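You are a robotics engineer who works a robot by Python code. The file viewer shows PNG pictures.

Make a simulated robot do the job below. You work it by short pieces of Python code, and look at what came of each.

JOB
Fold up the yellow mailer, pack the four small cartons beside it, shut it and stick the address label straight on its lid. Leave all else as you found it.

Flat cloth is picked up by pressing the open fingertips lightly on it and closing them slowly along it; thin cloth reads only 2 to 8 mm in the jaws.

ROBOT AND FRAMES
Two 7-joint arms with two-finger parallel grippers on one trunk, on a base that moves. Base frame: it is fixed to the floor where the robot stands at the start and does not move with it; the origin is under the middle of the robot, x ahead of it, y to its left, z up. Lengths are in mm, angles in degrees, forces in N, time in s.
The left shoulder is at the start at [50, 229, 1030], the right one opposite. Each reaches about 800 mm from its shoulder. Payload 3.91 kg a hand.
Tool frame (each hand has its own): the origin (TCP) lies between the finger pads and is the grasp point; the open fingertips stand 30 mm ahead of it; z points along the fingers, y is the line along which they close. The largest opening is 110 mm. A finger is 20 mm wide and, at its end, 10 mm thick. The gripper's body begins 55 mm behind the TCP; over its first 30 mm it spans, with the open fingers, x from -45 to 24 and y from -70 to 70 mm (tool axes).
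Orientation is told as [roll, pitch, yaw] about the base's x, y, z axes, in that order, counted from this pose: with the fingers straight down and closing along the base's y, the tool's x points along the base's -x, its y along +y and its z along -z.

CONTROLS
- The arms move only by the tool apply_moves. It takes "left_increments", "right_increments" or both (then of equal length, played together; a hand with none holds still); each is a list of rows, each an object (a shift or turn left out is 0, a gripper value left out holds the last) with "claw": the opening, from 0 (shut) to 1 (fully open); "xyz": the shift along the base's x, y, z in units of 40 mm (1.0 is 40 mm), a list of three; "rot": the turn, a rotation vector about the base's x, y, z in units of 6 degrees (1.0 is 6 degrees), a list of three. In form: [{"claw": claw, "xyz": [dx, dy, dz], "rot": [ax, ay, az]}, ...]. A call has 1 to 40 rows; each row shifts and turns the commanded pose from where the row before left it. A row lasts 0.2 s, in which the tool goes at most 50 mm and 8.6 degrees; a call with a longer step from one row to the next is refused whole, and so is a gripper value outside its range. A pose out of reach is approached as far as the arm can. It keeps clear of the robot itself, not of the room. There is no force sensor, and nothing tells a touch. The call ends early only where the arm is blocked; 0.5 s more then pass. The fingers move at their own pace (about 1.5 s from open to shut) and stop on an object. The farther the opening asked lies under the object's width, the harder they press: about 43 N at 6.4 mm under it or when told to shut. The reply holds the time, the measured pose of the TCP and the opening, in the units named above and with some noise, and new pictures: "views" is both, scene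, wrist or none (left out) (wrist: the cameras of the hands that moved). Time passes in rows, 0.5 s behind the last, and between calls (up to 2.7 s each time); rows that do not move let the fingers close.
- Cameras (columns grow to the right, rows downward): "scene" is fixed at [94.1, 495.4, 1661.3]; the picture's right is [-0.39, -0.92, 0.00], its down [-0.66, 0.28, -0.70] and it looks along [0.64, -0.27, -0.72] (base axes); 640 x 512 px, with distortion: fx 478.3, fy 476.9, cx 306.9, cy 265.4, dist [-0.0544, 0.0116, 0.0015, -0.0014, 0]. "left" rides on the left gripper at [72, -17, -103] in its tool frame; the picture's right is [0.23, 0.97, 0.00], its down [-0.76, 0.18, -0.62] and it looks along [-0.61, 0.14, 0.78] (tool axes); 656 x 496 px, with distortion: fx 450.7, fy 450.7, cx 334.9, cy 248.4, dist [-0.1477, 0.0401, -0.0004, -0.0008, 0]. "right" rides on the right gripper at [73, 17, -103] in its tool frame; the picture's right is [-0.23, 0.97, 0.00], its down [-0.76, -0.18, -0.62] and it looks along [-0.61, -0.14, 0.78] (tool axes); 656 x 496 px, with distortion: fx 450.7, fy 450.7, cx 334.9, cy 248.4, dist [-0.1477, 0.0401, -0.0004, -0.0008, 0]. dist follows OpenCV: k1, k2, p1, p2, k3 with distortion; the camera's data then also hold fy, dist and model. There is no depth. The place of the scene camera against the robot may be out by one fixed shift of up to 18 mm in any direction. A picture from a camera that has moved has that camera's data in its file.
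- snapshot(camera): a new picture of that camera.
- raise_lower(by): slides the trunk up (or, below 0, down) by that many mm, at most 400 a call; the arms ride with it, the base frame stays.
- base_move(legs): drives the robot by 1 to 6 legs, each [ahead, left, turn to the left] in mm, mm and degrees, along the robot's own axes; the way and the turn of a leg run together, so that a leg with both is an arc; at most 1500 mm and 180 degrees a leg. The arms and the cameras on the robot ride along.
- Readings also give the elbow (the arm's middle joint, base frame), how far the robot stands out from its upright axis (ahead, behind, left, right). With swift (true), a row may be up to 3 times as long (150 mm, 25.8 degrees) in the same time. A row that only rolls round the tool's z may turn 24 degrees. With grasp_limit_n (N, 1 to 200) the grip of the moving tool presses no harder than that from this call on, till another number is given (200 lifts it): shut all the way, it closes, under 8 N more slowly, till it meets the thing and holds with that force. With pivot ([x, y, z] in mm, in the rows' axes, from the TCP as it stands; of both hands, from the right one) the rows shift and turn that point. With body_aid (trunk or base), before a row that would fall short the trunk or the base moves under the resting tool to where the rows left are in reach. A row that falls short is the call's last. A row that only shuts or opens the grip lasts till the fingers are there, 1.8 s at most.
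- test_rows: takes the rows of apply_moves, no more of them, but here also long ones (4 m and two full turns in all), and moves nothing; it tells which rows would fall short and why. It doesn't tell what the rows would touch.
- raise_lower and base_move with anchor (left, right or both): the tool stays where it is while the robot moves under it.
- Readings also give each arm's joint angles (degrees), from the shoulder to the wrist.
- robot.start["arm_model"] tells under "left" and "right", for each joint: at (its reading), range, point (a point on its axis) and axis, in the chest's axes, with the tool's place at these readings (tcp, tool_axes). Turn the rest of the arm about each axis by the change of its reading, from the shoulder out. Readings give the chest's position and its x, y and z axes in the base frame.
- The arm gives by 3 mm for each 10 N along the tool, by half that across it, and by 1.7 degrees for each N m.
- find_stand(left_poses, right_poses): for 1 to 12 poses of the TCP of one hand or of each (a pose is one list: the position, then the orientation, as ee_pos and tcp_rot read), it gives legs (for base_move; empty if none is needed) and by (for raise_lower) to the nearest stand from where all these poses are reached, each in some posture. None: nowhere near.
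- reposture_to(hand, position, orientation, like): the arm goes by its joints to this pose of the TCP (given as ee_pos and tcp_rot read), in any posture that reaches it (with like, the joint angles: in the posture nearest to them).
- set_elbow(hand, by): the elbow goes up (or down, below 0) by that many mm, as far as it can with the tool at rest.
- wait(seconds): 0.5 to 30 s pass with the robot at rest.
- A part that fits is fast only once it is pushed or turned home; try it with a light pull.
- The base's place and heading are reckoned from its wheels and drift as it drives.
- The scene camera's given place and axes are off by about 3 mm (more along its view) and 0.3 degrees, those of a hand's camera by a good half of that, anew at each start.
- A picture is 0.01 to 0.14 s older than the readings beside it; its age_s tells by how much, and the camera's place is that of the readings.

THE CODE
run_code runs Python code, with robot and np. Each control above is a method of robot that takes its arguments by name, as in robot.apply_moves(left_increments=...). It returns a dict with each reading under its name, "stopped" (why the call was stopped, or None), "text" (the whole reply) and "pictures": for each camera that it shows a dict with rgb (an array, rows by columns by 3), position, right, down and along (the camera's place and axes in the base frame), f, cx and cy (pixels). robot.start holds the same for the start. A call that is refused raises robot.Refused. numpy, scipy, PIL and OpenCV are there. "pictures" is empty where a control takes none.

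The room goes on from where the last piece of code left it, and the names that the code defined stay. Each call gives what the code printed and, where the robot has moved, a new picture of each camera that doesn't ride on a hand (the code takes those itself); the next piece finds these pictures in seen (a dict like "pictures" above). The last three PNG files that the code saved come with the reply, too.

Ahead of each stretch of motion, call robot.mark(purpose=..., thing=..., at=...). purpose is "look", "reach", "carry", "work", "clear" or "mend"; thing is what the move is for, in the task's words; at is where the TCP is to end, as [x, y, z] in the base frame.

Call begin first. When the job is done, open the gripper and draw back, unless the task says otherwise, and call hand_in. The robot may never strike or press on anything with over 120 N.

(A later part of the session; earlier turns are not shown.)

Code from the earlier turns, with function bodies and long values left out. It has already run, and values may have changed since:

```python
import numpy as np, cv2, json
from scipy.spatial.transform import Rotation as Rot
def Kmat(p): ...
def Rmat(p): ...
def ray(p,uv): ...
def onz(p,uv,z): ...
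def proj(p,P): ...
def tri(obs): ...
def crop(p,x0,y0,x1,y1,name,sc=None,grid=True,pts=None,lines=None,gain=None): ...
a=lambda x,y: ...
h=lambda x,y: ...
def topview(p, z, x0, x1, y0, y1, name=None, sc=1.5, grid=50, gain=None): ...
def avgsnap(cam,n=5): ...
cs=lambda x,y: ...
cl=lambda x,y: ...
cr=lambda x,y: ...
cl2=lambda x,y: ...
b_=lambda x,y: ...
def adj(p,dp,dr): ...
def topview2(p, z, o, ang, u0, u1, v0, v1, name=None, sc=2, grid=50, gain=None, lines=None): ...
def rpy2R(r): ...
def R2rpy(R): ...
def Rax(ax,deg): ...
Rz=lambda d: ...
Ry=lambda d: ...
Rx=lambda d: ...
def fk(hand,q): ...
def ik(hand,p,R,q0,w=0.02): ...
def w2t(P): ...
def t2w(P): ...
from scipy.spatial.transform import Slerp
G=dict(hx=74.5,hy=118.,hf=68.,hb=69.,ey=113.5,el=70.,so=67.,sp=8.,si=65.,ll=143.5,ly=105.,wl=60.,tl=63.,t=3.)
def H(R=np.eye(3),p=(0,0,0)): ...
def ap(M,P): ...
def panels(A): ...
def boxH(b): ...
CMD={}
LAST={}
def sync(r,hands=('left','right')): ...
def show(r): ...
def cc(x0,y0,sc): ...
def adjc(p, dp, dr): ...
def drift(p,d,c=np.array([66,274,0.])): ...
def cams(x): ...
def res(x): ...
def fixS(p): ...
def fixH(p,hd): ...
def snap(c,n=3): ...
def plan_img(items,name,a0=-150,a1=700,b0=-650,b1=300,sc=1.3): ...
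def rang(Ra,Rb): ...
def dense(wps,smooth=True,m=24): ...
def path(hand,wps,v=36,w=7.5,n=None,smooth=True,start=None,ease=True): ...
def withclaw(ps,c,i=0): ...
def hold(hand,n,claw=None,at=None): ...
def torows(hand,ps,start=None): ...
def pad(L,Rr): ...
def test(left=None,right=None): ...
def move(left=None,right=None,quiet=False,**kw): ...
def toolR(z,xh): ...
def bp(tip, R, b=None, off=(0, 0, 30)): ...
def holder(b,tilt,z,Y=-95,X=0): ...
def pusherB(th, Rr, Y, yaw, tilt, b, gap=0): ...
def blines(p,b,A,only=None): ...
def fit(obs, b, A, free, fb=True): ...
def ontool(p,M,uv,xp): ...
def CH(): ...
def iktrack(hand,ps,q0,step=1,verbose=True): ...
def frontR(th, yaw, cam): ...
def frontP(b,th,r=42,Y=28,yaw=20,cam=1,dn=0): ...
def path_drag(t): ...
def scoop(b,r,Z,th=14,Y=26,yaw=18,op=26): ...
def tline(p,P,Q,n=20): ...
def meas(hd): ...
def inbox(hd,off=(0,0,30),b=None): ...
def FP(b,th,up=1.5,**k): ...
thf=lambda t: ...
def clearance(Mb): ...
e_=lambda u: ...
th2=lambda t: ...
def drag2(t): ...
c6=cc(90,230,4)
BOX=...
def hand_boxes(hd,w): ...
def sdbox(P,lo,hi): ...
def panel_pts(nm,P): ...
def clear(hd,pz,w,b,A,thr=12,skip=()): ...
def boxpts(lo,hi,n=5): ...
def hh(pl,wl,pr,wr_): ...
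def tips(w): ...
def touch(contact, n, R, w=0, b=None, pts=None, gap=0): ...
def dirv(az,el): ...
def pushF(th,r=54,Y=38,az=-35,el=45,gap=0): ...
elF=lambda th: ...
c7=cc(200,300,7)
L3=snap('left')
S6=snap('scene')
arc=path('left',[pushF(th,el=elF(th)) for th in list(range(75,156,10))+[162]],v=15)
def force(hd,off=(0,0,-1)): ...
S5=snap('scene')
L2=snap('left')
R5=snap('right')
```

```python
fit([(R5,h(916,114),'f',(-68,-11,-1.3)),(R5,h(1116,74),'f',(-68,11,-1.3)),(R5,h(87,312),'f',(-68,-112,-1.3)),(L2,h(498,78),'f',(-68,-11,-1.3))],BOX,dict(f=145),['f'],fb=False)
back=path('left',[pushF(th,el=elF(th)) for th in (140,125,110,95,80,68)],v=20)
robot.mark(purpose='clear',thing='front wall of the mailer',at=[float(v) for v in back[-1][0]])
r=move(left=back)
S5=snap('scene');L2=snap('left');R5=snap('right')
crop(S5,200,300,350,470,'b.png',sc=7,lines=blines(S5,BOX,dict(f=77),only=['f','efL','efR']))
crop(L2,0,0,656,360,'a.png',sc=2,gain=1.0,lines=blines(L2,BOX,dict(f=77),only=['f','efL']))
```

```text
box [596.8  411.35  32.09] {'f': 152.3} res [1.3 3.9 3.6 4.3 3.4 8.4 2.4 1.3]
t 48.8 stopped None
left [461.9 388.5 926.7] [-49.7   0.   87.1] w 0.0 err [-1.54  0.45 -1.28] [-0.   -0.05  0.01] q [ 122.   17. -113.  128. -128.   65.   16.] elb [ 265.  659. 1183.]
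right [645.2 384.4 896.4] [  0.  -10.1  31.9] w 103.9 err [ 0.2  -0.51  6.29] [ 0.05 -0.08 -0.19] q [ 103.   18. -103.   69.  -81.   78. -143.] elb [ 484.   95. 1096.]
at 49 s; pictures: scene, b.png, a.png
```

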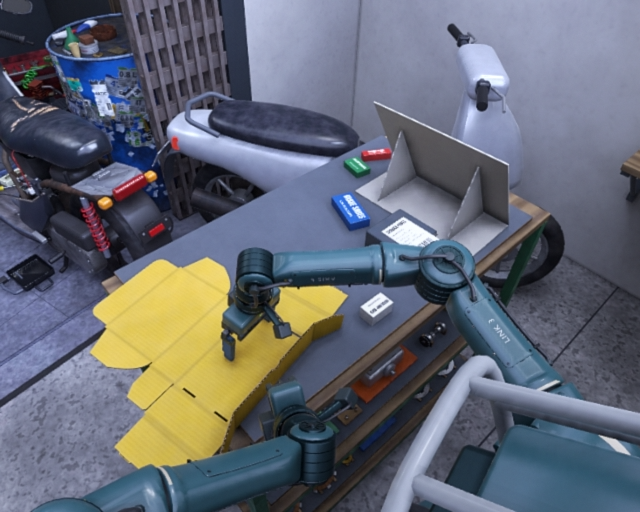

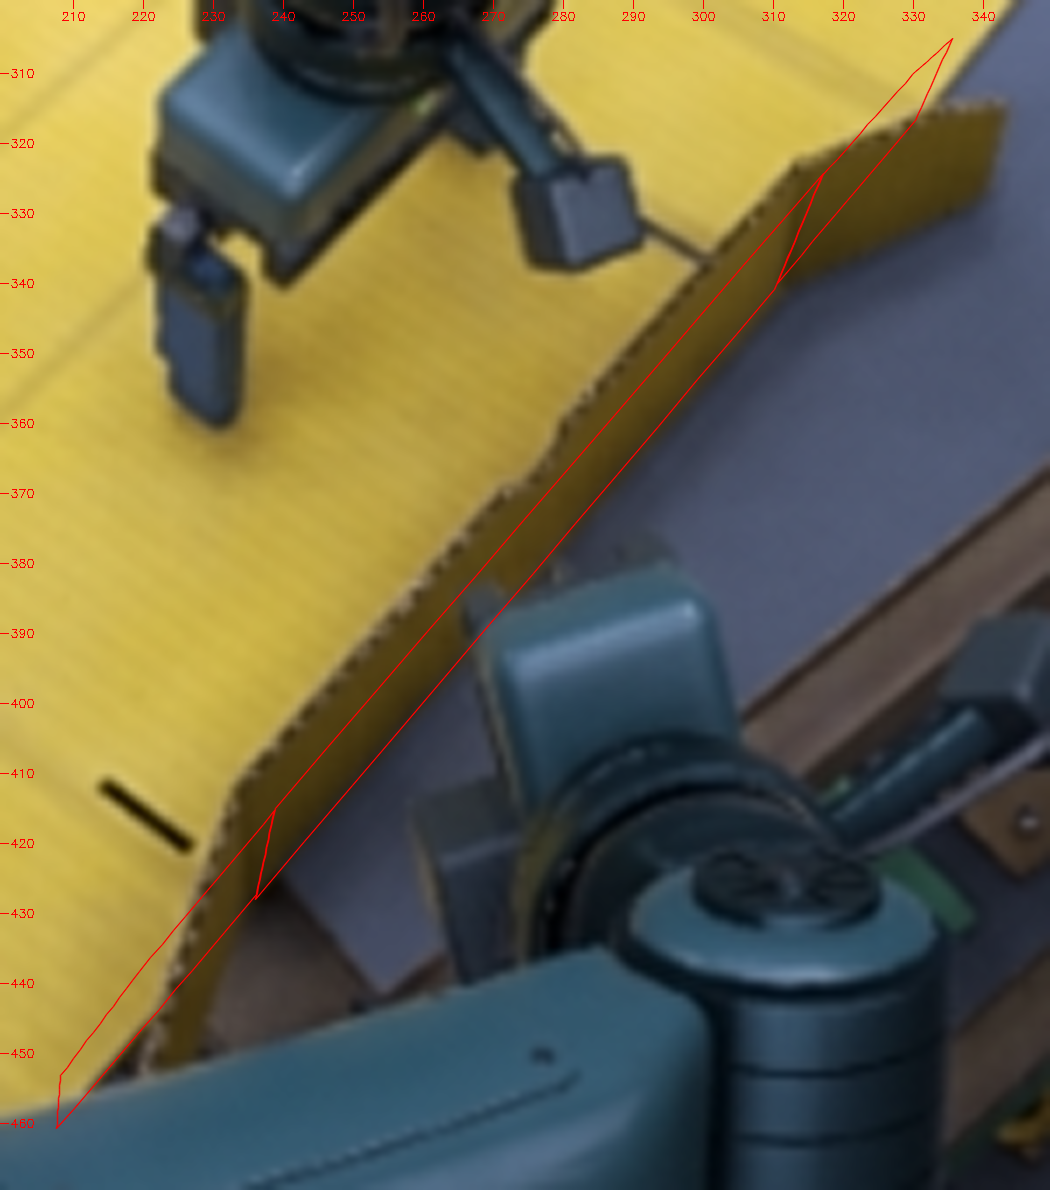

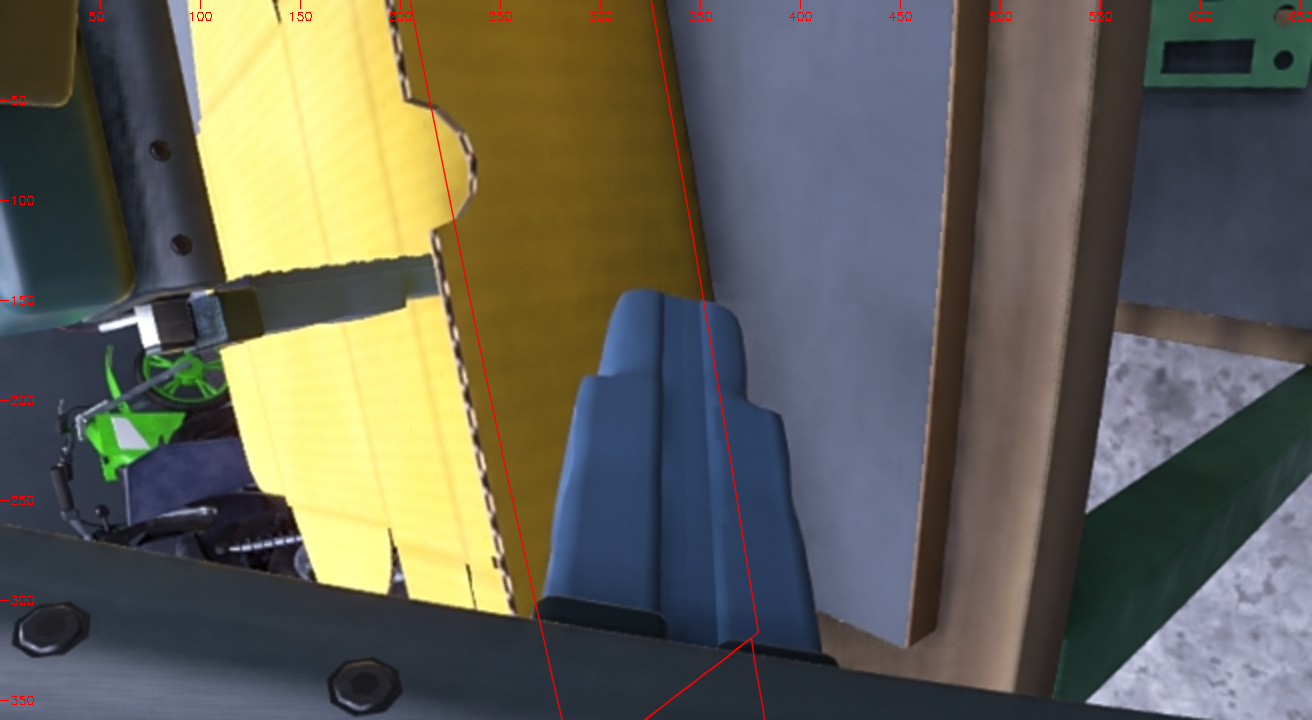

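```python
_,AA=fit([(L2,h(412,99),'f',(-68,-11,-1.3)),(L2,h(441,230),'f',(-68,11,-1.3)),(L2,h(402,100),'f',(-68,-11,1.3)),(L2,h(430,232),'f',(-68,11,1.3)),
  (S5,c7(797,165),'f',(-68,-112,0)),(S5,c7(237,785),'f',(-68,112,0)),(S5,c7(1006,106),'efR',(-50,-71.5,0)),(S5,c7(988,195),'efR',(-3.5,-71.5,0)),(S5,c7(168,990),'efL',(-62,46,0)),(S5,c7(150,1058),'efL',(-50,71.5,0))],BOX,dict(f=83,efL=-30,efR=-30),['f','efL','efR'],fb=False)
fit([(S5,c6(916,282),'efR',(-50,-71.5,-1.3))],BOX,dict(f=152),['efR'],fb=False)
crop(S5,200,300,350,470,'b.png',sc=7,lines=blines(S5,BOX,AA,only=['f','efL','efR']))
```

```text
box [596.8  411.35  32.09] {'f': 82.2, 'efL': -17.6, 'efR': -25.5} res [-2.2 -4.8 -3.4 -4.2 -1.4 -2.9 -2.2 -3.6  1.  -0.8  2.4  0.9  1.4 -0.4  0.  -0.6  0.8 -0.7 -3.2  7.5]
box [596.8  411.35  32.09] {'efR': -46.4} res [-2.2 -1.5]
at 49 s; pictures: b.png
```

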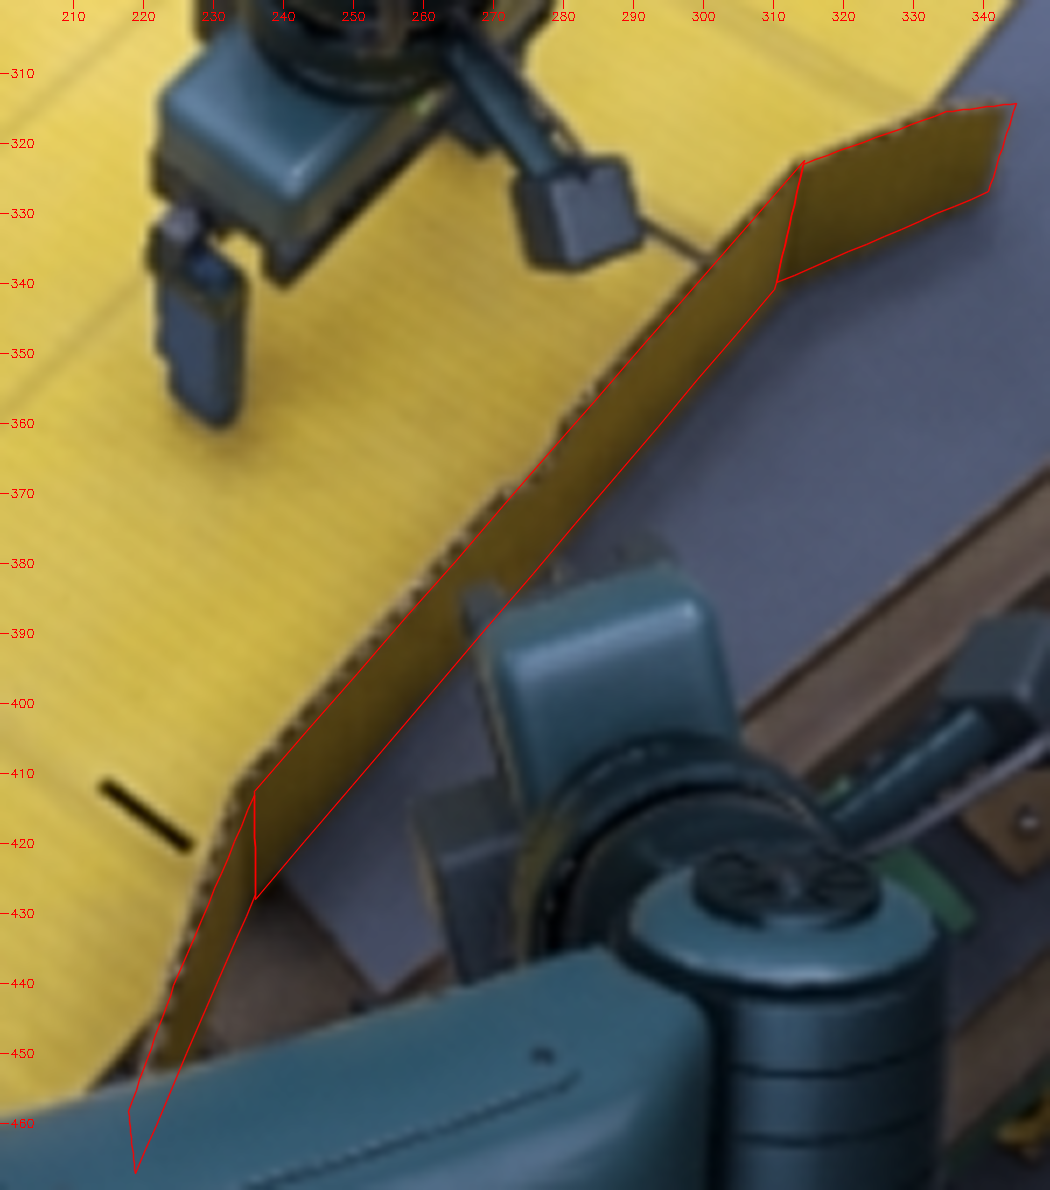

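```python
AA=dict(f=83,efL=-24,efR=-25.5)
for X_,tl in ((10,30),(0,30),(0,25),(-10,25),(-15,20),(5,35)):
    hp=holder(BOX,tl,0,Y=15,X=X_)
    lim=next(th for th in range(90,150) if clear('right',hp,104,BOX,{**AA,'b':th},thr=2,skip=['base','f','efL','efR','oR','oL']) and [c for c in clear('right',hp,104,BOX,{**AA,'b':th},thr=2,skip=['base','f','efL','efR','oR','oL']) if c[2]!='TABLE'])
    print(X_,tl,lim,[c for Y_ in (15,-150,-180,-200) for c in clear('right',holder(BOX,tl,0,Y=Y_,X=X_),60,BOX,AA,thr=15,skip=['base','oR','sR','iR']) if c[2]!='TABLE'][:6])
def pushB(th,r=66,Y=100,lean=8,yaw=0,roll=0,gap=0):
    # panel-fixed: pointing right, leaning into the outer face, camera on the outer side
    R=Ry(-th)@Rz(yaw)@Rx(-lean)@toolR([0,-1,0],[0,0,-1])@Rz(roll)
    n=Ry(-th)@np.array([0,0,-1.]); c=np.array([G['hx'],Y,1.3])+Ry(-th)@np.array([r,0,-1.3])
    return touch(c,n,R,gap=gap)
def PB(th,gap=0):
    return pushB(th,r=np.interp(th,[0,40,100,150],[74,70,62,57]),Y=np.interp(th,[0,90,135],[98,98,80]),lean=np.interp(th,[0,90,135],[5,12,42]),yaw=np.interp(th,[0,60],[6,0]),gap=gap)
for th in (0,20,45,70,90,105,120,135,148):
    p_=PB(th); print(th,np.round(p_[1][:,2],2),[c for c in clear('left',p_,0,BOX,{**AA,'b':th},thr=8)][:6])
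iktrack('left',[PB(th) for th in (0,20,45,70,90,105,120,135,148)],[55,10,-20,50,-80,60,100])
```

```text
10 30 122 []
0 30 125 [(14.2, 'body', 'f'), (14.2, 'body', 'f')]
0 25 120 []
-10 25 122 [(13.2, 'body', 'f'), (13.2, 'body', 'f'), (13.8, 'body', 'efR')]
-15 20 119 []
5 35 127 [(10.1, 'body', 'f'), (10.1, 'body', 'f'), (11.1, 'body', 'efR'), (14.8, 'cam', 'efR'), (12.6, 'body', 'f'), (13.3, 'body', 'efR')]
0 [ 0.61 -0.78  0.09] [(-6.7, 'body', 'ebL'), (-1.0, 'tip-', 'lid'), (-0.9, 'tip+', 'lid'), (-0.9, 'tip-', 'b'), (-0.5, 'tip+', 'wL'), (-0.5, 'tip-', 'wL')]
20 [ 0.55 -0.83  0.13] [(-4.0, 'body', 'ebL'), (-1.0, 'tip-', 'lid'), (-0.9, 'tip+', 'lid'), (-0.9, 'tip-', 'b'), (-0.4, 'tip+', 'wL'), (-0.2, 'tip-', 'wL')]
45 [ 0.45 -0.88  0.12] [(-1.0, 'tip-', 'b'), (-0.9, 'tip+', 'b'), (-0.7, 'body', 'ebL'), (-0.6, 'tip+', 'lid'), (-0.6, 'tip-', 'lid'), (-0.2, 'tip+', 'wL')]
70 [ 0.38 -0.92  0.06] [(-1.0, 'tip+', 'b'), (-1.0, 'tip-', 'b'), (-0.6, 'tip+', 'lid'), (-0.1, 'tip+', 'wL'), (1.2, 'tip+', 'ebL'), (1.2, 'tip-', 'ebL')]
90 [ 0.34 -0.94  0.  ] [(-0.9, 'tip+', 'b'), (-0.9, 'tip-', 'b'), (-0.6, 'tip+', 'lid'), (-0.0, 'tip+', 'wL'), (1.5, 'tip+', 'ebL'), (1.5, 'tip-', 'ebL')]
105 [ 0.19 -0.98 -0.1 ] [(-0.9, 'tip+', 'b'), (-0.9, 'tip+', 'lid'), (-0.9, 'tip-', 'b'), (2.4, 'tip+', 'wL'), (2.8, 'body', 'ebL'), (3.0, 'body', 'oL')]
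120 [ 0.06 -0.96 -0.26] [(-0.8, 'tip+', 'b'), (-0.8, 'tip-', 'b'), (-0.4, 'tip+', 'lid'), (6.3, 'tip+', 'wL'), (7.7, 'tip-', 'lid')]
135 [-0.01 -0.88 -0.47] [(-0.5, 'tip+', 'b'), (-0.5, 'tip-', 'b'), (-0.3, 'tip+', 'lid')]
148 [ 0.09 -0.82 -0.57] [(-0.5, 'tip+', 'b'), (-0.5, 'tip-', 'b'), (0.7, 'tip+', 'lid')]
0 [ 50.  11. -11.  42. -69.  72.  89.] 0.0 elb [ 295.  286. -182.]
1 [ 54.  10. -10.  36. -68.  78.  68.] 0.0 elb [ 310.  282. -161.]
2 [ 58.  10. -10.  34. -69.  84.  46.] 0.0 elb [ 320.  282. -145.]
3 [ 57.  12. -11.  43. -71.  87.  28.] 0.0 elb [ 315.  288. -151.]
4 [ 54.  13. -11.  52. -74.  88.  15.] 0.0 elb [ 306.  294. -163.]
5 [ 61.  11. -14.  44. -75.  97.  -2.] 0.0 elb [ 325.  285. -132.]
6 [ 66.  10. -20.  40. -80. 103. -15.] 0.0 elb [ 338.  278. -107.]
7 [ 69.  10. -26.  44. -86. 106. -24.] 0.0 elb [343. 275. -94.]
8 [ 63.  14. -27.  61. -90. 100. -25.] 0.0 elb [ 328.  294. -122.]
at 49 s; pictures: none, as the robot has not moved
```

```python
def PB(th,gap=0,dY=0):
    return pushB(th,r=np.interp(th,[0,40,100,150],[72,68,61,56]),Y=dY+np.interp(th,[0,45,90,135],[102,100,97,80]),lean=np.interp(th,[0,90,135],[10,14,42]),yaw=np.interp(th,[0,60],[2,0]),gap=gap)
for th in (0,20,45,70,90,105,120,135,148):
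    print(th,[c for c in clear('left',PB(th),0,BOX,{**AA,'b':th},thr=8) if 'tip' not in c[1] or c[2]=='TABLE'][:6])
def Rb(pz): return boxH(BOX)[:3,:3].T@pz[1]
def sl(Ra,Rb_,u): return Slerp([0,1],Rot.from_matrix([Ra,Rb_]))(u).as_matrix()
R0_,R1_=Rb(CMD['left']),Rb(PB(0))
wp=[bp([-135,80,75],sl(R0_,R1_,.1)),bp([-70,190,105],sl(R0_,R1_,.42)),bp([60,220,75],sl(R0_,R1_,.8)),bp([142,210,5],R1_),PB(0,gap=14,dY=85),PB(0,gap=6)]
pl=path('left',wp,v=38)
HP=holder(BOX,30,-4.5,Y=15,X=0)
pr=hold('right',5)+path('right',[holder(BOX,12,10,Y=-40,X=30),holder(BOX,30,10,Y=12,X=0)],v=25); pr+=path('right',[HP],start=pr[-1],n=3)
L_,R_,n=pad(pl,pr)
for i in range(n): print(i,clear('left',L_[i],0,BOX,AA,thr=10)[:4],[c for c in clear('right',R_[i],104,BOX,AA,thr=8,skip=['base']) if c[2]!='TABLE'],hh(L_[i],0,R_[i],104))
arc=path('left',[PB(th) for th in range(0,121,10)],start=pl[-1],v=12)
test(left=L_+arc,right=R_)
```

```text
0 [(3.3, 'body', 'ebL'), (3.8, 'fin+', 'wL'), (3.9, 'fin-', 'ebL'), (7.1, 'fin+', 'ebL')]
20 [(3.5, 'body', 'ebL'), (4.2, 'fin+', 'wL'), (4.2, 'fin-', 'ebL'), (6.0, 'fin+', 'ebL'), (7.6, 'body', 'oL')]
45 [(3.8, 'body', 'ebL'), (4.6, 'fin-', 'ebL'), (5.0, 'fin+', 'wL'), (5.2, 'fin+', 'ebL'), (6.8, 'body', 'oL'), (7.8, 'body', 'iL')]
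70 [(3.3, 'body', 'ebL'), (4.4, 'body', 'iL'), (4.4, 'body', 'sL'), (4.9, 'body', 'oL'), (5.2, 'fin-', 'ebL'), (5.3, 'fin+', 'ebL')]
90 [(0.9, 'body', 'iL'), (0.9, 'body', 'sL'), (2.4, 'body', 'ebL'), (2.9, 'body', 'oL'), (5.6, 'fin+', 'ebL'), (5.8, 'fin-', 'ebL')]
105 [(3.1, 'body', 'oL'), (3.4, 'body', 'ebL'), (5.7, 'body', 'iL'), (5.7, 'body', 'sL')]
120 []
135 []
148 []
0 [] [(4.2, 'tip-', 'oR')] (71.5, 'tip-', 'cam')
1 [] [(4.2, 'tip-', 'oR')] (93.9, 'tip-', 'cam')
2 [] [(4.2, 'tip-', 'oR')] (104.6, 'tip-', 'cam')
3 [] [(4.2, 'tip-', 'oR')] (120.1, 'tip-', 'cam')
4 [] [(4.2, 'tip-', 'oR')] (140.5, 'tip-', 'cam')
5 [] [] (156.2, 'tip-', 'body')
6 [] [] (146.7, 'tip-', 'car+')
7 [] [] (135.8, 'tip-', 'car+')
8 [] [] (125.5, 'tip-', 'car+')
9 [] [] (125.2, 'tip-', 'car+')
10 [] [] (129.0, 'tip-', 'car+')
11 [] [] (133.6, 'tip-', 'car+')
12 [] [] (141.3, 'tip-', 'car+')
13 [] [] (149.5, 'tip-', 'fin+')
14 [] [] (159.7, 'tip-', 'fin+')
15 [] [] (170.4, 'tip-', 'tip+')
16 [] [] (178.9, 'tip-', 'tip+')
17 [] [] (173.0, 'tip-', 'tip+')
18 [] [] (152.7, 'tip-', 'tip+')
19 [(8.2, 'tip+', 'wL'), (8.2, 'tip-', 'ebL'), (9.0, 'tip-', 'wL')] [] (135.6, 'tip-', 'tip+')
20 [(4.3, 'body', 'ebL'), (5.0, 'tip-', 'b'), (5.1, 'tip+', 'lid'), (5.1, 'tip+', 'wL')] [] (130.1, 'tip-', 'tip+')
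40 rows: left hand would fall short: row 3, 4, 5, 6, 7, 8, 9, 11, 12, 13, 14, 15, 16, 17, 18, 19, 20, 23, 24, 25, 26, 27, 28, 29, 30, 31, 32, 33, 34, 35, 36, 37, 38, 39 (row 3: joint 4 at its end (1 is at the shoulder); short by 7.0 mm and 2.0 degrees; another posture of the arm reaches the last pose; with body_aid the robot looks for a place from which the rows are in reach)
at 49 s; pictures: scene
```

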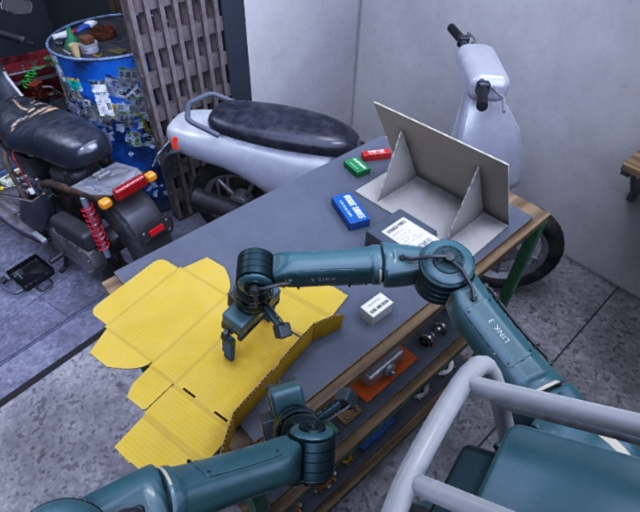

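```python
def PB(th,gap=0,dY=0):
    return pushB(th,r=np.interp(th,[0,40,100,150],[72,69,62,56]),Y=dY+np.interp(th,[0,45,90,135],[102,100,97,80]),lean=np.interp(th,[0,90,135],[10,15,42]),yaw=np.interp(th,[0,40,80,120,148],[2,-2,-8,-6,0]),gap=gap)
for th in (0,20,45,70,90,105,120,135,148):
    print(th,[c for c in clear('left',PB(th),0,BOX,{**AA,'b':th},thr=8) if 'tip' not in c[1] or c[2]=='TABLE'][:4])
def ori(az,el,roll=0):
    # finger direction az/el; roll 0: camera on the finger's right, +90: camera below, -90: camera above
    z=dirv(az,el); return toolR(z,[np.sin(np.radians(az)),-np.cos(np.radians(az)),0])@Rz(roll)
print(np.round(ori(-90,0,90),2)); R1_=Rb(PB(0))
wp=[bp([-118,60,85],ori(-55,50,5)),bp([-50,130,115],ori(-80,48,25)),bp([45,195,95],ori(-88,25,60)),bp([140,212,15],ori(-88,-3,87)),PB(0,gap=14,dY=85),PB(0,gap=6)]
pl=path('left',wp,v=38)
L_,R_,n=pad(pl,pr)
for i in range(n): print(i,clear('left',L_[i],0,BOX,AA,thr=10)[:4],hh(L_[i],0,R_[i],104))
arc=path('left',[PB(th) for th in range(0,121,10)],start=pl[-1],v=12)
iktrack('left',pl+arc,LAST['left_joint angles'],step=3)
test(left=L_+arc,right=R_)
```

```text
0 [(3.3, 'body', 'ebL'), (3.8, 'fin+', 'wL'), (3.9, 'fin-', 'ebL'), (7.1, 'fin+', 'ebL')]
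20 [(4.3, 'fin+', 'wL'), (4.4, 'fin-', 'ebL'), (5.0, 'body', 'ebL'), (6.9, 'fin+', 'ebL')]
45 [(4.9, 'fin+', 'wL'), (4.9, 'fin-', 'ebL'), (5.5, 'body', 'ebL'), (6.8, 'fin+', 'ebL')]
70 [(5.5, 'fin+', 'wL'), (5.5, 'fin-', 'ebL'), (5.9, 'body', 'ebL'), (6.8, 'fin+', 'ebL')]
90 [(5.4, 'body', 'ebL'), (6.1, 'fin+', 'wL'), (6.1, 'fin-', 'ebL'), (6.3, 'fin+', 'ebL')]
105 [(5.7, 'body', 'ebL')]
120 []
135 []
148 []
[[-0.  1.  0.]
 [-0.  0. -1.]
 [-1. -0.  0.]]
0 [] (61.9, 'tip-', 'cam')
1 [] (62.3, 'tip-', 'cam')
2 [] (66.1, 'tip-', 'cam')
3 [] (71.0, 'tip-', 'cam')
4 [] (76.0, 'tip-', 'cam')
5 [] (78.8, 'tip-', 'cam')
6 [] (70.2, 'tip-', 'body')
7 [] (49.6, 'tip-', 'body')
8 [] (45.4, 'tip-', 'body')
9 [] (46.5, 'tip-', 'car+')
10 [] (58.1, 'tip-', 'car+')
11 [] (70.4, 'tip-', 'car+')
12 [] (82.6, 'tip-', 'body')
13 [] (95.6, 'tip-', 'body')
14 [] (108.1, 'tip-', 'body')
15 [] (119.8, 'tip-', 'body')
16 [] (132.5, 'tip-', 'body')
17 [] (148.0, 'tip-', 'body')
18 [] (160.5, 'tip-', 'fin+')
19 [] (171.2, 'tip-', 'tip+')
20 [] (177.5, 'tip-', 'tip+')
21 [] (179.4, 'tip-', 'tip+')
22 [] (171.6, 'tip-', 'tip+')
23 [] (152.2, 'tip-', 'tip+')
24 [(8.1, 'tip+', 'wL'), (8.1, 'tip-', 'ebL'), (8.8, 'tip-', 'wL')] (135.5, 'tip-', 'tip+')
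25 [(4.3, 'body', 'ebL'), (5.0, 'tip-', 'b'), (5.1, 'tip+', 'lid'), (5.1, 'tip+', 'wL')] (130.1, 'tip-', 'tip+')
0 [ 124.   19. -113.  129. -124.   61.   10.] 0.0 elb [303. 312. 160.]
3 [ 128.   31. -111.  126.  -99.   48.  -32.] 0.0 elb [271. 371. 166.]
6 [ 125.   43. -108.  122.  -84.   44.  -77.] 0.0 elb [250. 428. 131.]
9 [ 115.   52. -100.  111.  -66.   51. -125.] 0.0 elb [240. 460.  85.]
12 [ 103.   60.  -93.  106.  -57.   47. -164.] 0.0 elb [219. 487.  38.]
15 [  48.   38.  -17.  101.  -90.   80. -170.] 46.2 elb [ 247.  417. -150.]
18 [ 105.   51. -126.   75. -162.  -54.  -92.] 0.0 elb [252. 462.  40.]
21 [  79.   36. -113.   40. -150.  -77. -116.] 0.0 elb [305. 397. -58.]
24 [  71.   19. -109.   23. -146.  -78. -119.] 0.0 elb [ 331.  313. -101.]
27 [  73.   17. -109.   21. -147.  -79. -124.] 0.0 elb [337. 300. -95.]
30 [  74.   11. -108.    7. -150.  -89. -137.] 3.4 elb [344. 269. -92.]
33 [  77.   11. -107.    7. -157.  -93. -154.] 1.7 elb [349. 269. -74.]
36 [  80.    9. -110.    4. -162.  -98. -170.] 9.1 elb [354. 258. -58.]
39 [  86.    7. -118.    4. -162. -100. -170.] 66.9 elb [358. 251. -32.]
42 [  90.    4. -126.    4. -162. -105. -170.] 118.7 elb [360. 235. -11.]
44 [  92.    2. -131.    4. -162. -106. -170.] 143.5 elb [361. 225.  -0.]
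45 rows: left hand would fall short: row 8, 9, 10, 11, 12, 13, 14, 15, 16, 17, 18, 19, 20, 21, 22, 23 (row 8: joint 7 at its end (1 is at the shoulder); short by 7.0 mm and 3.0 degrees; another posture of the arm reaches the last pose; with body_aid the robot looks for a place from which the rows are in reach)
at 49 s; pictures: scene
```

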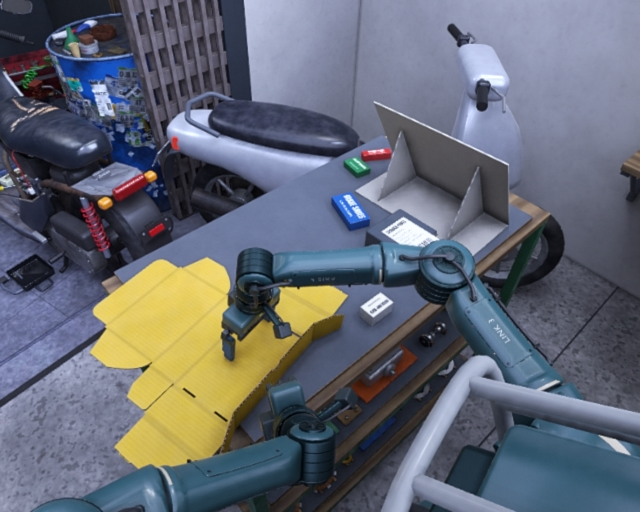

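```python
def PB(th,gap=0,dY=0):
    r_=np.interp(th,[0,40,100,150],[72,69,62,56]);Y=dY+np.interp(th,[0,45,90,135],[102,101,98,80]);lean=np.interp(th,[0,90,135],[10,17,43]);yaw=np.interp(th,[0,40,80,120,148],[2,-2,-8,-6,0])
    z=Ry(-th)@Rz(yaw)@Rx(-lean)@np.array([0,-1.,0]); ca=np.radians(np.interp(th,[0,110,148],[5,50,35]))
    R=toolR(z,[np.sin(ca),0,np.cos(ca)])
    n=Ry(-th)@np.array([0,0,-1.]); c=np.array([G['hx'],Y,1.3])+Ry(-th)@np.array([r_,0,-1.3])
    return touch(c,n,R,gap=gap)
for th in (0,20,45,70,90,105,120,135,148):
    print(th,[c for c in clear('left',PB(th),0,BOX,{**AA,'b':th},thr=8) if 'tip' not in c[1] or c[2]=='TABLE'][:4])
R1_=Rb(PB(0))
wp=[bp([-118,60,85],ori(-55,48,-15)),bp([-50,135,110],ori(-78,42,-42)),bp([45,195,90],ori(-88,22,-70)),bp([140,212,15],ori(-88,-3,-92)),PB(0,gap=14,dY=85),PB(0,gap=6)]
pl=path('left',wp,v=38)
L_,R_,n=pad(pl,pr)
print([(i,clear('left',L_[i],0,BOX,AA,thr=10)[:3]) for i in range(n)],min(hh(L_[i],0,R_[i],104) for i in range(n)))
arc=path('left',[PB(th) for th in range(0,121,10)],start=pl[-1],v=12)
iktrack('left',pl+arc,LAST['left_joint angles'],step=3)
test(left=L_+arc,right=R_)
```

```text
0 [(3.5, 'body', 'ebL'), (3.5, 'fin+', 'ebL'), (5.7, 'fin-', 'wL')]
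20 [(0.8, 'fin+', 'ebL'), (6.2, 'body', 'ebL')]
45 [(3.3, 'fin+', 'ebL'), (7.3, 'body', 'ebL'), (7.3, 'fin+', 'wL')]
70 [(1.2, 'fin+', 'ebL'), (4.6, 'fin+', 'wL'), (7.7, 'body', 'ebL')]
90 [(3.8, 'fin+', 'ebL')]
105 []
120 []
135 []
148 []
[(0, []), (1, []), (2, []), (3, []), (4, []), (5, []), (6, []), (7, []), (8, []), (9, []), (10, []), (11, []), (12, []), (13, []), (14, []), (15, []), (16, []), (17, [(8.0, 'tip+', 'ebL'), (9.1, 'tip-', 'wL'), (9.4, 'tip+', 'wL')]), (18, [(4.9, 'tip+', 'b'), (5.3, 'body', 'ebL'), (5.4, 'tip+', 'lid')])] (61.0, 'tip-', 'cam')
0 [ 124.   21. -112.  129. -123.   60.   11.] 0.0 elb [301. 320. 159.]
3 [ 122.   44. -106.  125.  -91.   44.  -27.] 0.0 elb [253. 431. 120.]
6 [107.  60. -97. 110. -59.  45. -66.] 0.0 elb [217. 487.  48.]
9 [ 90.  61. -88.  91. -33.  49. -87.] 0.0 elb [219. 490.  -1.]
12 [  74.   51.  -80.   64.  -12.   62. -100.] 0.0 elb [255. 456. -57.]
15 [  63.   27.  -74.   25.   -1.   82. -107.] 0.0 elb [ 307.  354. -122.]
18 [  65.   18.  -74.   23.   -1.   74. -108.] 0.0 elb [ 325.  307. -123.]
21 [ 70.  11. -75.   7.  -1.  87. -95.] 4.2 elb [ 342.  268. -100.]
24 [ 75.  11. -78.   7.  -4.  93. -80.] 5.1 elb [348. 269. -77.]
27 [ 79.  22. -84.  30.  -9.  85. -63.] 0.0 elb [341. 325. -54.]
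30 [ 85.  25. -91.  40. -13.  83. -44.] 0.0 elb [339. 339. -26.]
32 [ 88.  23. -95.  42. -17.  85. -43.] 0.0 elb [343. 332.  -9.]
33 rows: left hand would fall short: row 22 (row 22: the arm is stretched; short by 10.0 mm and 5.0 degrees; another posture of the arm reaches the last pose; with body_aid the robot looks for a place from which the rows are in reach)
at 49 s; pictures: scene
```

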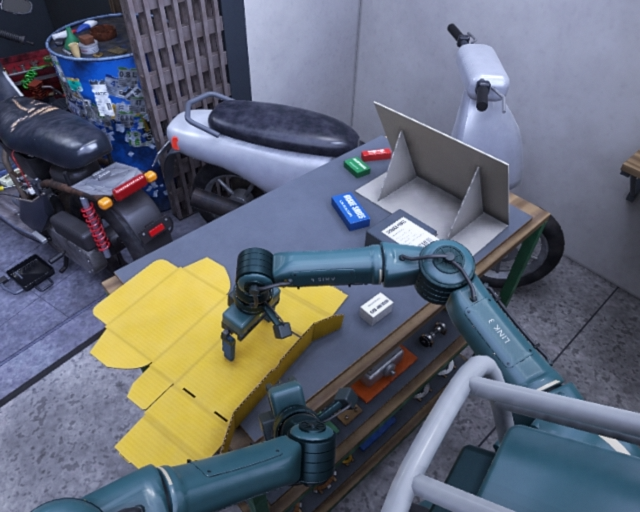

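```python
def PB(th,gap=0,dY=0):
    r_=np.interp(th,[0,40,100,150],[72,69,62,56]);Y=dY+np.interp(th,[0,45,90,135],[103,102,98,80]);lean=np.interp(th,[0,50,90,135],[9,11,17,43]);yaw=np.interp(th,[0,30,60,90,120,148],[7,7,2,-6,-6,0])
    z=Ry(-th)@Rz(yaw)@Rx(-lean)@np.array([0,-1.,0]); ca=np.radians(np.interp(th,[0,110,148],[5,50,35]))
    R=toolR(z,[np.sin(ca),0,np.cos(ca)])
    n=Ry(-th)@np.array([0,0,-1.]); c=np.array([G['hx'],Y,1.3])+Ry(-th)@np.array([r_,0,-1.3])
    return touch(c,n,R,gap=gap)
def wdist(hd,pz):
    sh=ap(CH(),[50,229 if hd=='left' else -229,0]); return np.linalg.norm(pz[0]-190*pz[1][:,2]-sh)
for th in (0,20,45,70,90,105,120,135,148):
    print(th,round(wdist('left',PB(th))),[c for c in clear('left',PB(th),0,BOX,{**AA,'b':th},thr=8) if 'tip' not in c[1] or c[2]=='TABLE'][:4])
R1_=Rb(PB(0))
wp=[bp([-118,60,85],ori(-55,48,-15)),bp([-50,135,110],ori(-76,42,-42)),bp([45,195,90],ori(-83,22,-70)),bp([140,212,15],ori(-83,-3,-92)),PB(0,gap=14,dY=85),PB(0,gap=6)]
pl=path('left',wp,v=38)
L_,R_,n=pad(pl,pr)
arc=path('left',[PB(th) for th in range(0,121,10)],start=pl[-1],v=12)
test(left=L_+arc,right=R_)
```

```text
0 584 [(-1.2, 'body', 'ebL'), (1.9, 'body', 'oL'), (3.0, 'fin+', 'ebL'), (3.2, 'body', 'iL')]
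20 592 [(-0.7, 'body', 'ebL'), (0.4, 'fin+', 'ebL'), (4.2, 'body', 'oL'), (5.0, 'car+', 'ebL')]
45 597 [(-2.5, 'body', 'iL'), (0.7, 'fin+', 'ebL'), (1.2, 'body', 'ebL'), (2.2, 'body', 'oL')]
70 596 [(0.3, 'fin+', 'ebL'), (5.3, 'body', 'ebL'), (5.5, 'fin+', 'wL')]
90 583 [(3.3, 'fin+', 'ebL'), (7.6, 'body', 'ebL')]
105 588 []
120 585 []
135 578 []
148 549 []
33 rows: every row is in reach
at 49 s; pictures: scene
```

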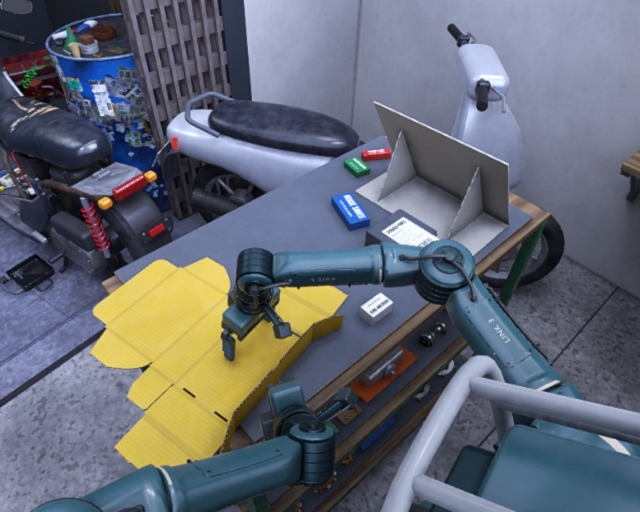

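```python
def PB(th,gap=0,dY=0,dr=0):
    r_=dr+np.interp(th,[0,45,100,150],[82,82,62,56]);Y=dY+np.interp(th,[0,45,90,135],[101,101,98,80]);lean=np.interp(th,[0,50,90,135],[9,10,17,43]);yaw=np.interp(th,[0,30,60,90,120,148],[7,8,3,-6,-6,0])
    z=Ry(-th)@Rz(yaw)@Rx(-lean)@np.array([0,-1.,0]); ca=np.radians(np.interp(th,[0,110,148],[5,50,35]))
    R=toolR(z,[np.sin(ca),0,np.cos(ca)])
    n=Ry(-th)@np.array([0,0,-1.]); c=np.array([G['hx'],Y,1.3])+Ry(-th)@np.array([r_,0,-1.3])
    return touch(c,n,R,gap=gap)
for th in (0,20,35,45,55,70,90,105):
    print(th,round(wdist('left',PB(th))),[c for c in clear('left',PB(th),0,BOX,{**AA,'b':th},thr=8) if 'tip' not in c[1] or c[2]=='TABLE'][:4])
wp=[bp([-118,60,85],ori(-55,48,-15)),bp([-50,135,110],ori(-76,42,-42)),bp([50,195,92],ori(-83,22,-70)),bp([152,212,20],ori(-83,-3,-92)),PB(0,gap=14,dY=85),PB(0,gap=6)]
pl=path('left',wp,v=38)
L_,R_,n=pad(pl,pr)
print([(i,clear('left',L_[i],0,BOX,AA,thr=8)[:3]) for i in range(n)])
arc=path('left',[PB(th) for th in range(0,121,10)],start=pl[-1],v=12)
rr=test(left=L_+arc,right=R_)
if 'every row' in rr['text']:
    robot.mark(purpose='reach',thing='back wall of the mailer',at=[float(v) for v in pl[-1][0]])
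    r=move(left=pl,right=pr)
    S5=snap('scene');L2=snap('left')
    crop(S5,40,230,400,512,'c.png',sc=3,lines=blines(S5,BOX,AA))
    crop(L2,0,0,656,360,'a.png',sc=2,gain=1.2,lines=blines(L2,BOX,AA,only=['b','ebL','lid','wL']))
```

```text
0 594 [(-3.2, 'body', 'ebL'), (2.7, 'fin+', 'ebL'), (4.4, 'fin-', 'wL'), (5.4, 'fin+', 'wL')]
20 599 [(-2.8, 'body', 'ebL'), (5.3, 'fin+', 'ebL'), (6.1, 'fin+', 'wL'), (8.0, 'fin-', 'wL')]
35 599 [(-3.2, 'body', 'ebL'), (2.1, 'body', 'oL'), (3.2, 'fin+', 'wL'), (6.1, 'body', 'sL')]
45 599 [(-1.3, 'body', 'ebL'), (0.6, 'fin+', 'wL'), (4.8, 'fin+', 'ebL'), (7.1, 'body', 'iL')]
55 595 [(-0.1, 'fin+', 'wL'), (0.6, 'fin+', 'ebL'), (0.7, 'body', 'ebL')]
70 595 [(0.5, 'fin+', 'ebL'), (3.6, 'fin+', 'wL'), (4.5, 'body', 'ebL')]
90 583 [(5.0, 'fin+', 'ebL'), (7.8, 'body', 'ebL')]
105 588 []
[(0, []), (1, []), (2, []), (3, []), (4, []), (5, []), (6, []), (7, []), (8, []), (9, []), (10, []), (11, []), (12, []), (13, []), (14, []), (15, []), (16, []), (17, []), (18, [(1.3, 'body', 'ebL'), (5.0, 'tip+', 'lid'), (5.3, 'tip+', 'wL')])]
34 rows: every row is in reach
t 53.1 stopped None
left [657.2 604.9 839.1] [151.1  79.6 -80.4] w 0.0 err [ 0.15  1.85 -1.67] [-0.09 -0.03 -0.19] q [  64.   22.  -76.   33.    3.   64. -109.] elb [260. 689. 904.]
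right [577.5 413.9 894.6] [  0.  -30.7  32.2] w 103.9 err [ 1.38 -2.19  6.62] [ 0.37 -0.59  0.11] q [ 109.   22. -108.   99. -103.   64. -111.] elb [ 484.   67. 1120.]
at 53 s; pictures: scene, c.png, a.png
```

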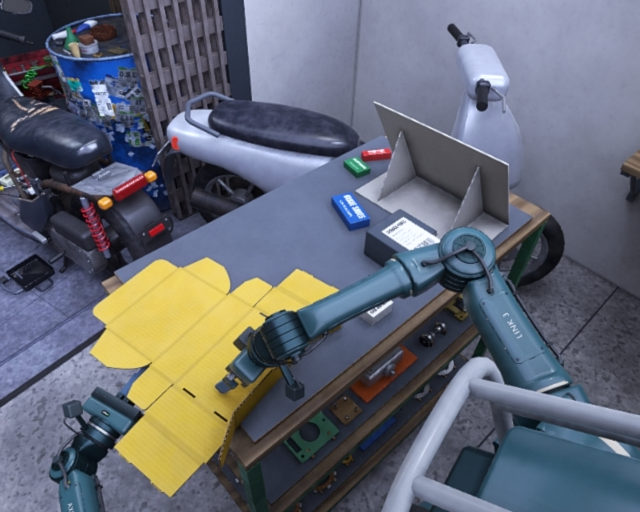

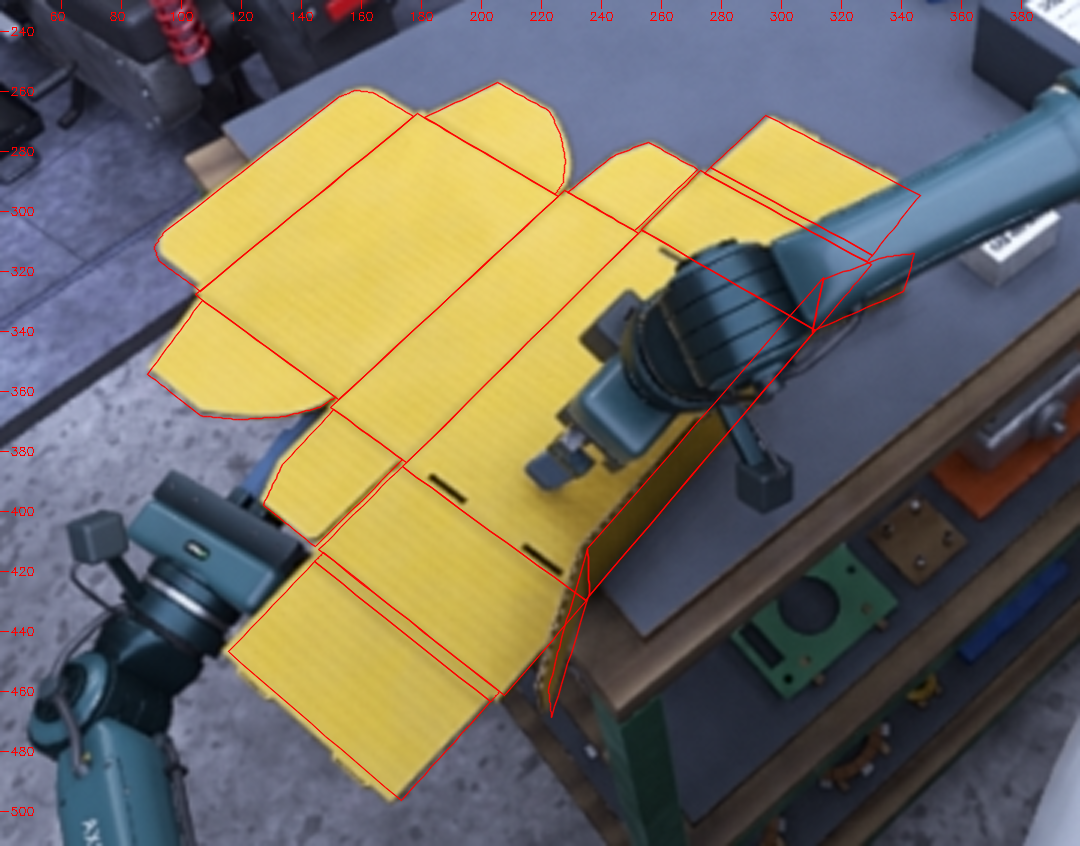

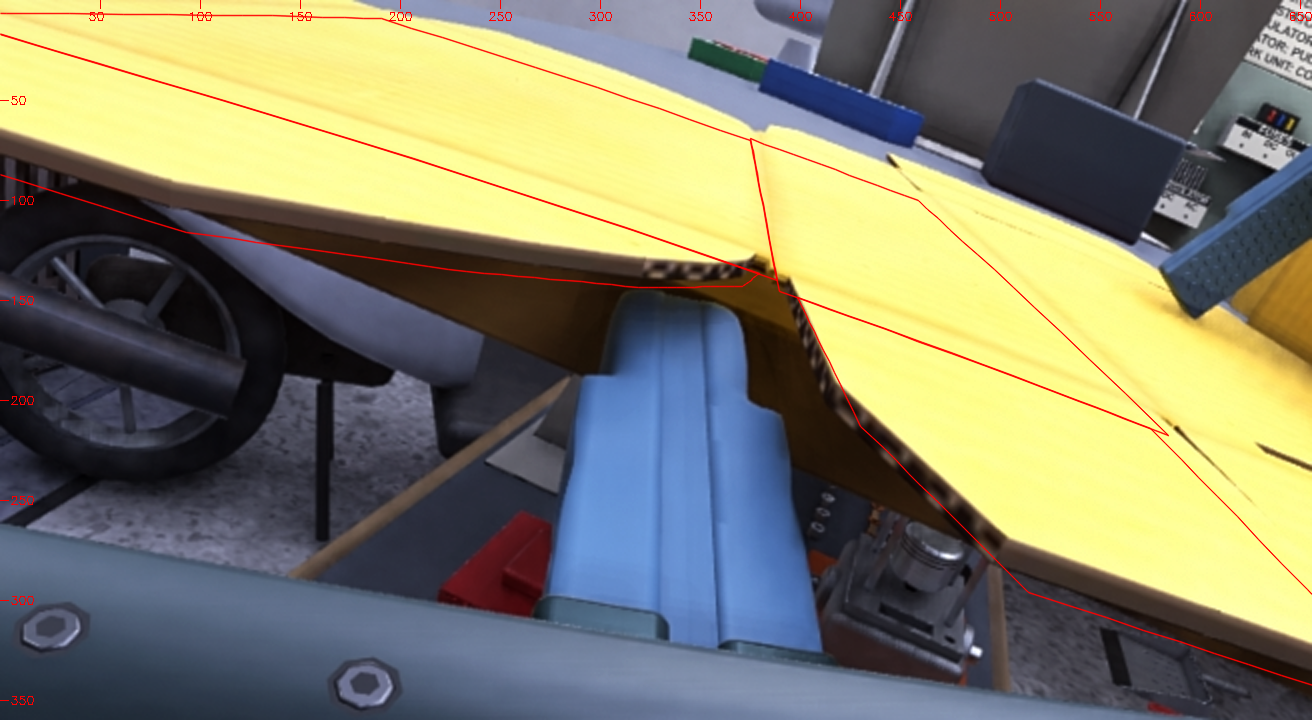

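```python
arc=path('left',[PB(th,dY=1.5) for th in range(0,61,10)],v=14)
robot.mark(purpose='work',thing='back wall of the mailer',at=[float(v) for v in PB(148)[0]])
r=move(left=arc);print('F',force('left'))
S5=snap('scene');L2=snap('left')
crop(S5,40,170,400,512,'c.png',sc=3,lines=blines(S5,BOX,{**AA,'b':60}))
crop(L2,0,0,656,360,'a.png',sc=2,gain=1.0,lines=blines(L2,BOX,{**AA,'b':60},only=['b','ebL','lid','wL']))
```

```text
t 55.0 stopped None
left [632.6 590.6 917. ] [ 106.1   59.8 -142.5] w 0.0 err [-0.79  1.88 -3.62] [0.36 0.16 0.17] q [ 74.  24. -84.  34.   3.  77. -75.] elb [269. 703. 954.]
right [577.2 415.6 898.9] [ -0.1 -31.   32.2] w 103.9 err [ 1.08 -0.49 10.92] [ 0.46 -0.89  0.06] q [ 109.   22. -108.   99. -104.   64. -111.] elb [ 481.   70. 1121.]
F [  1.     5.59 -16.33]
at 55 s; pictures: scene, c.png, a.png
```

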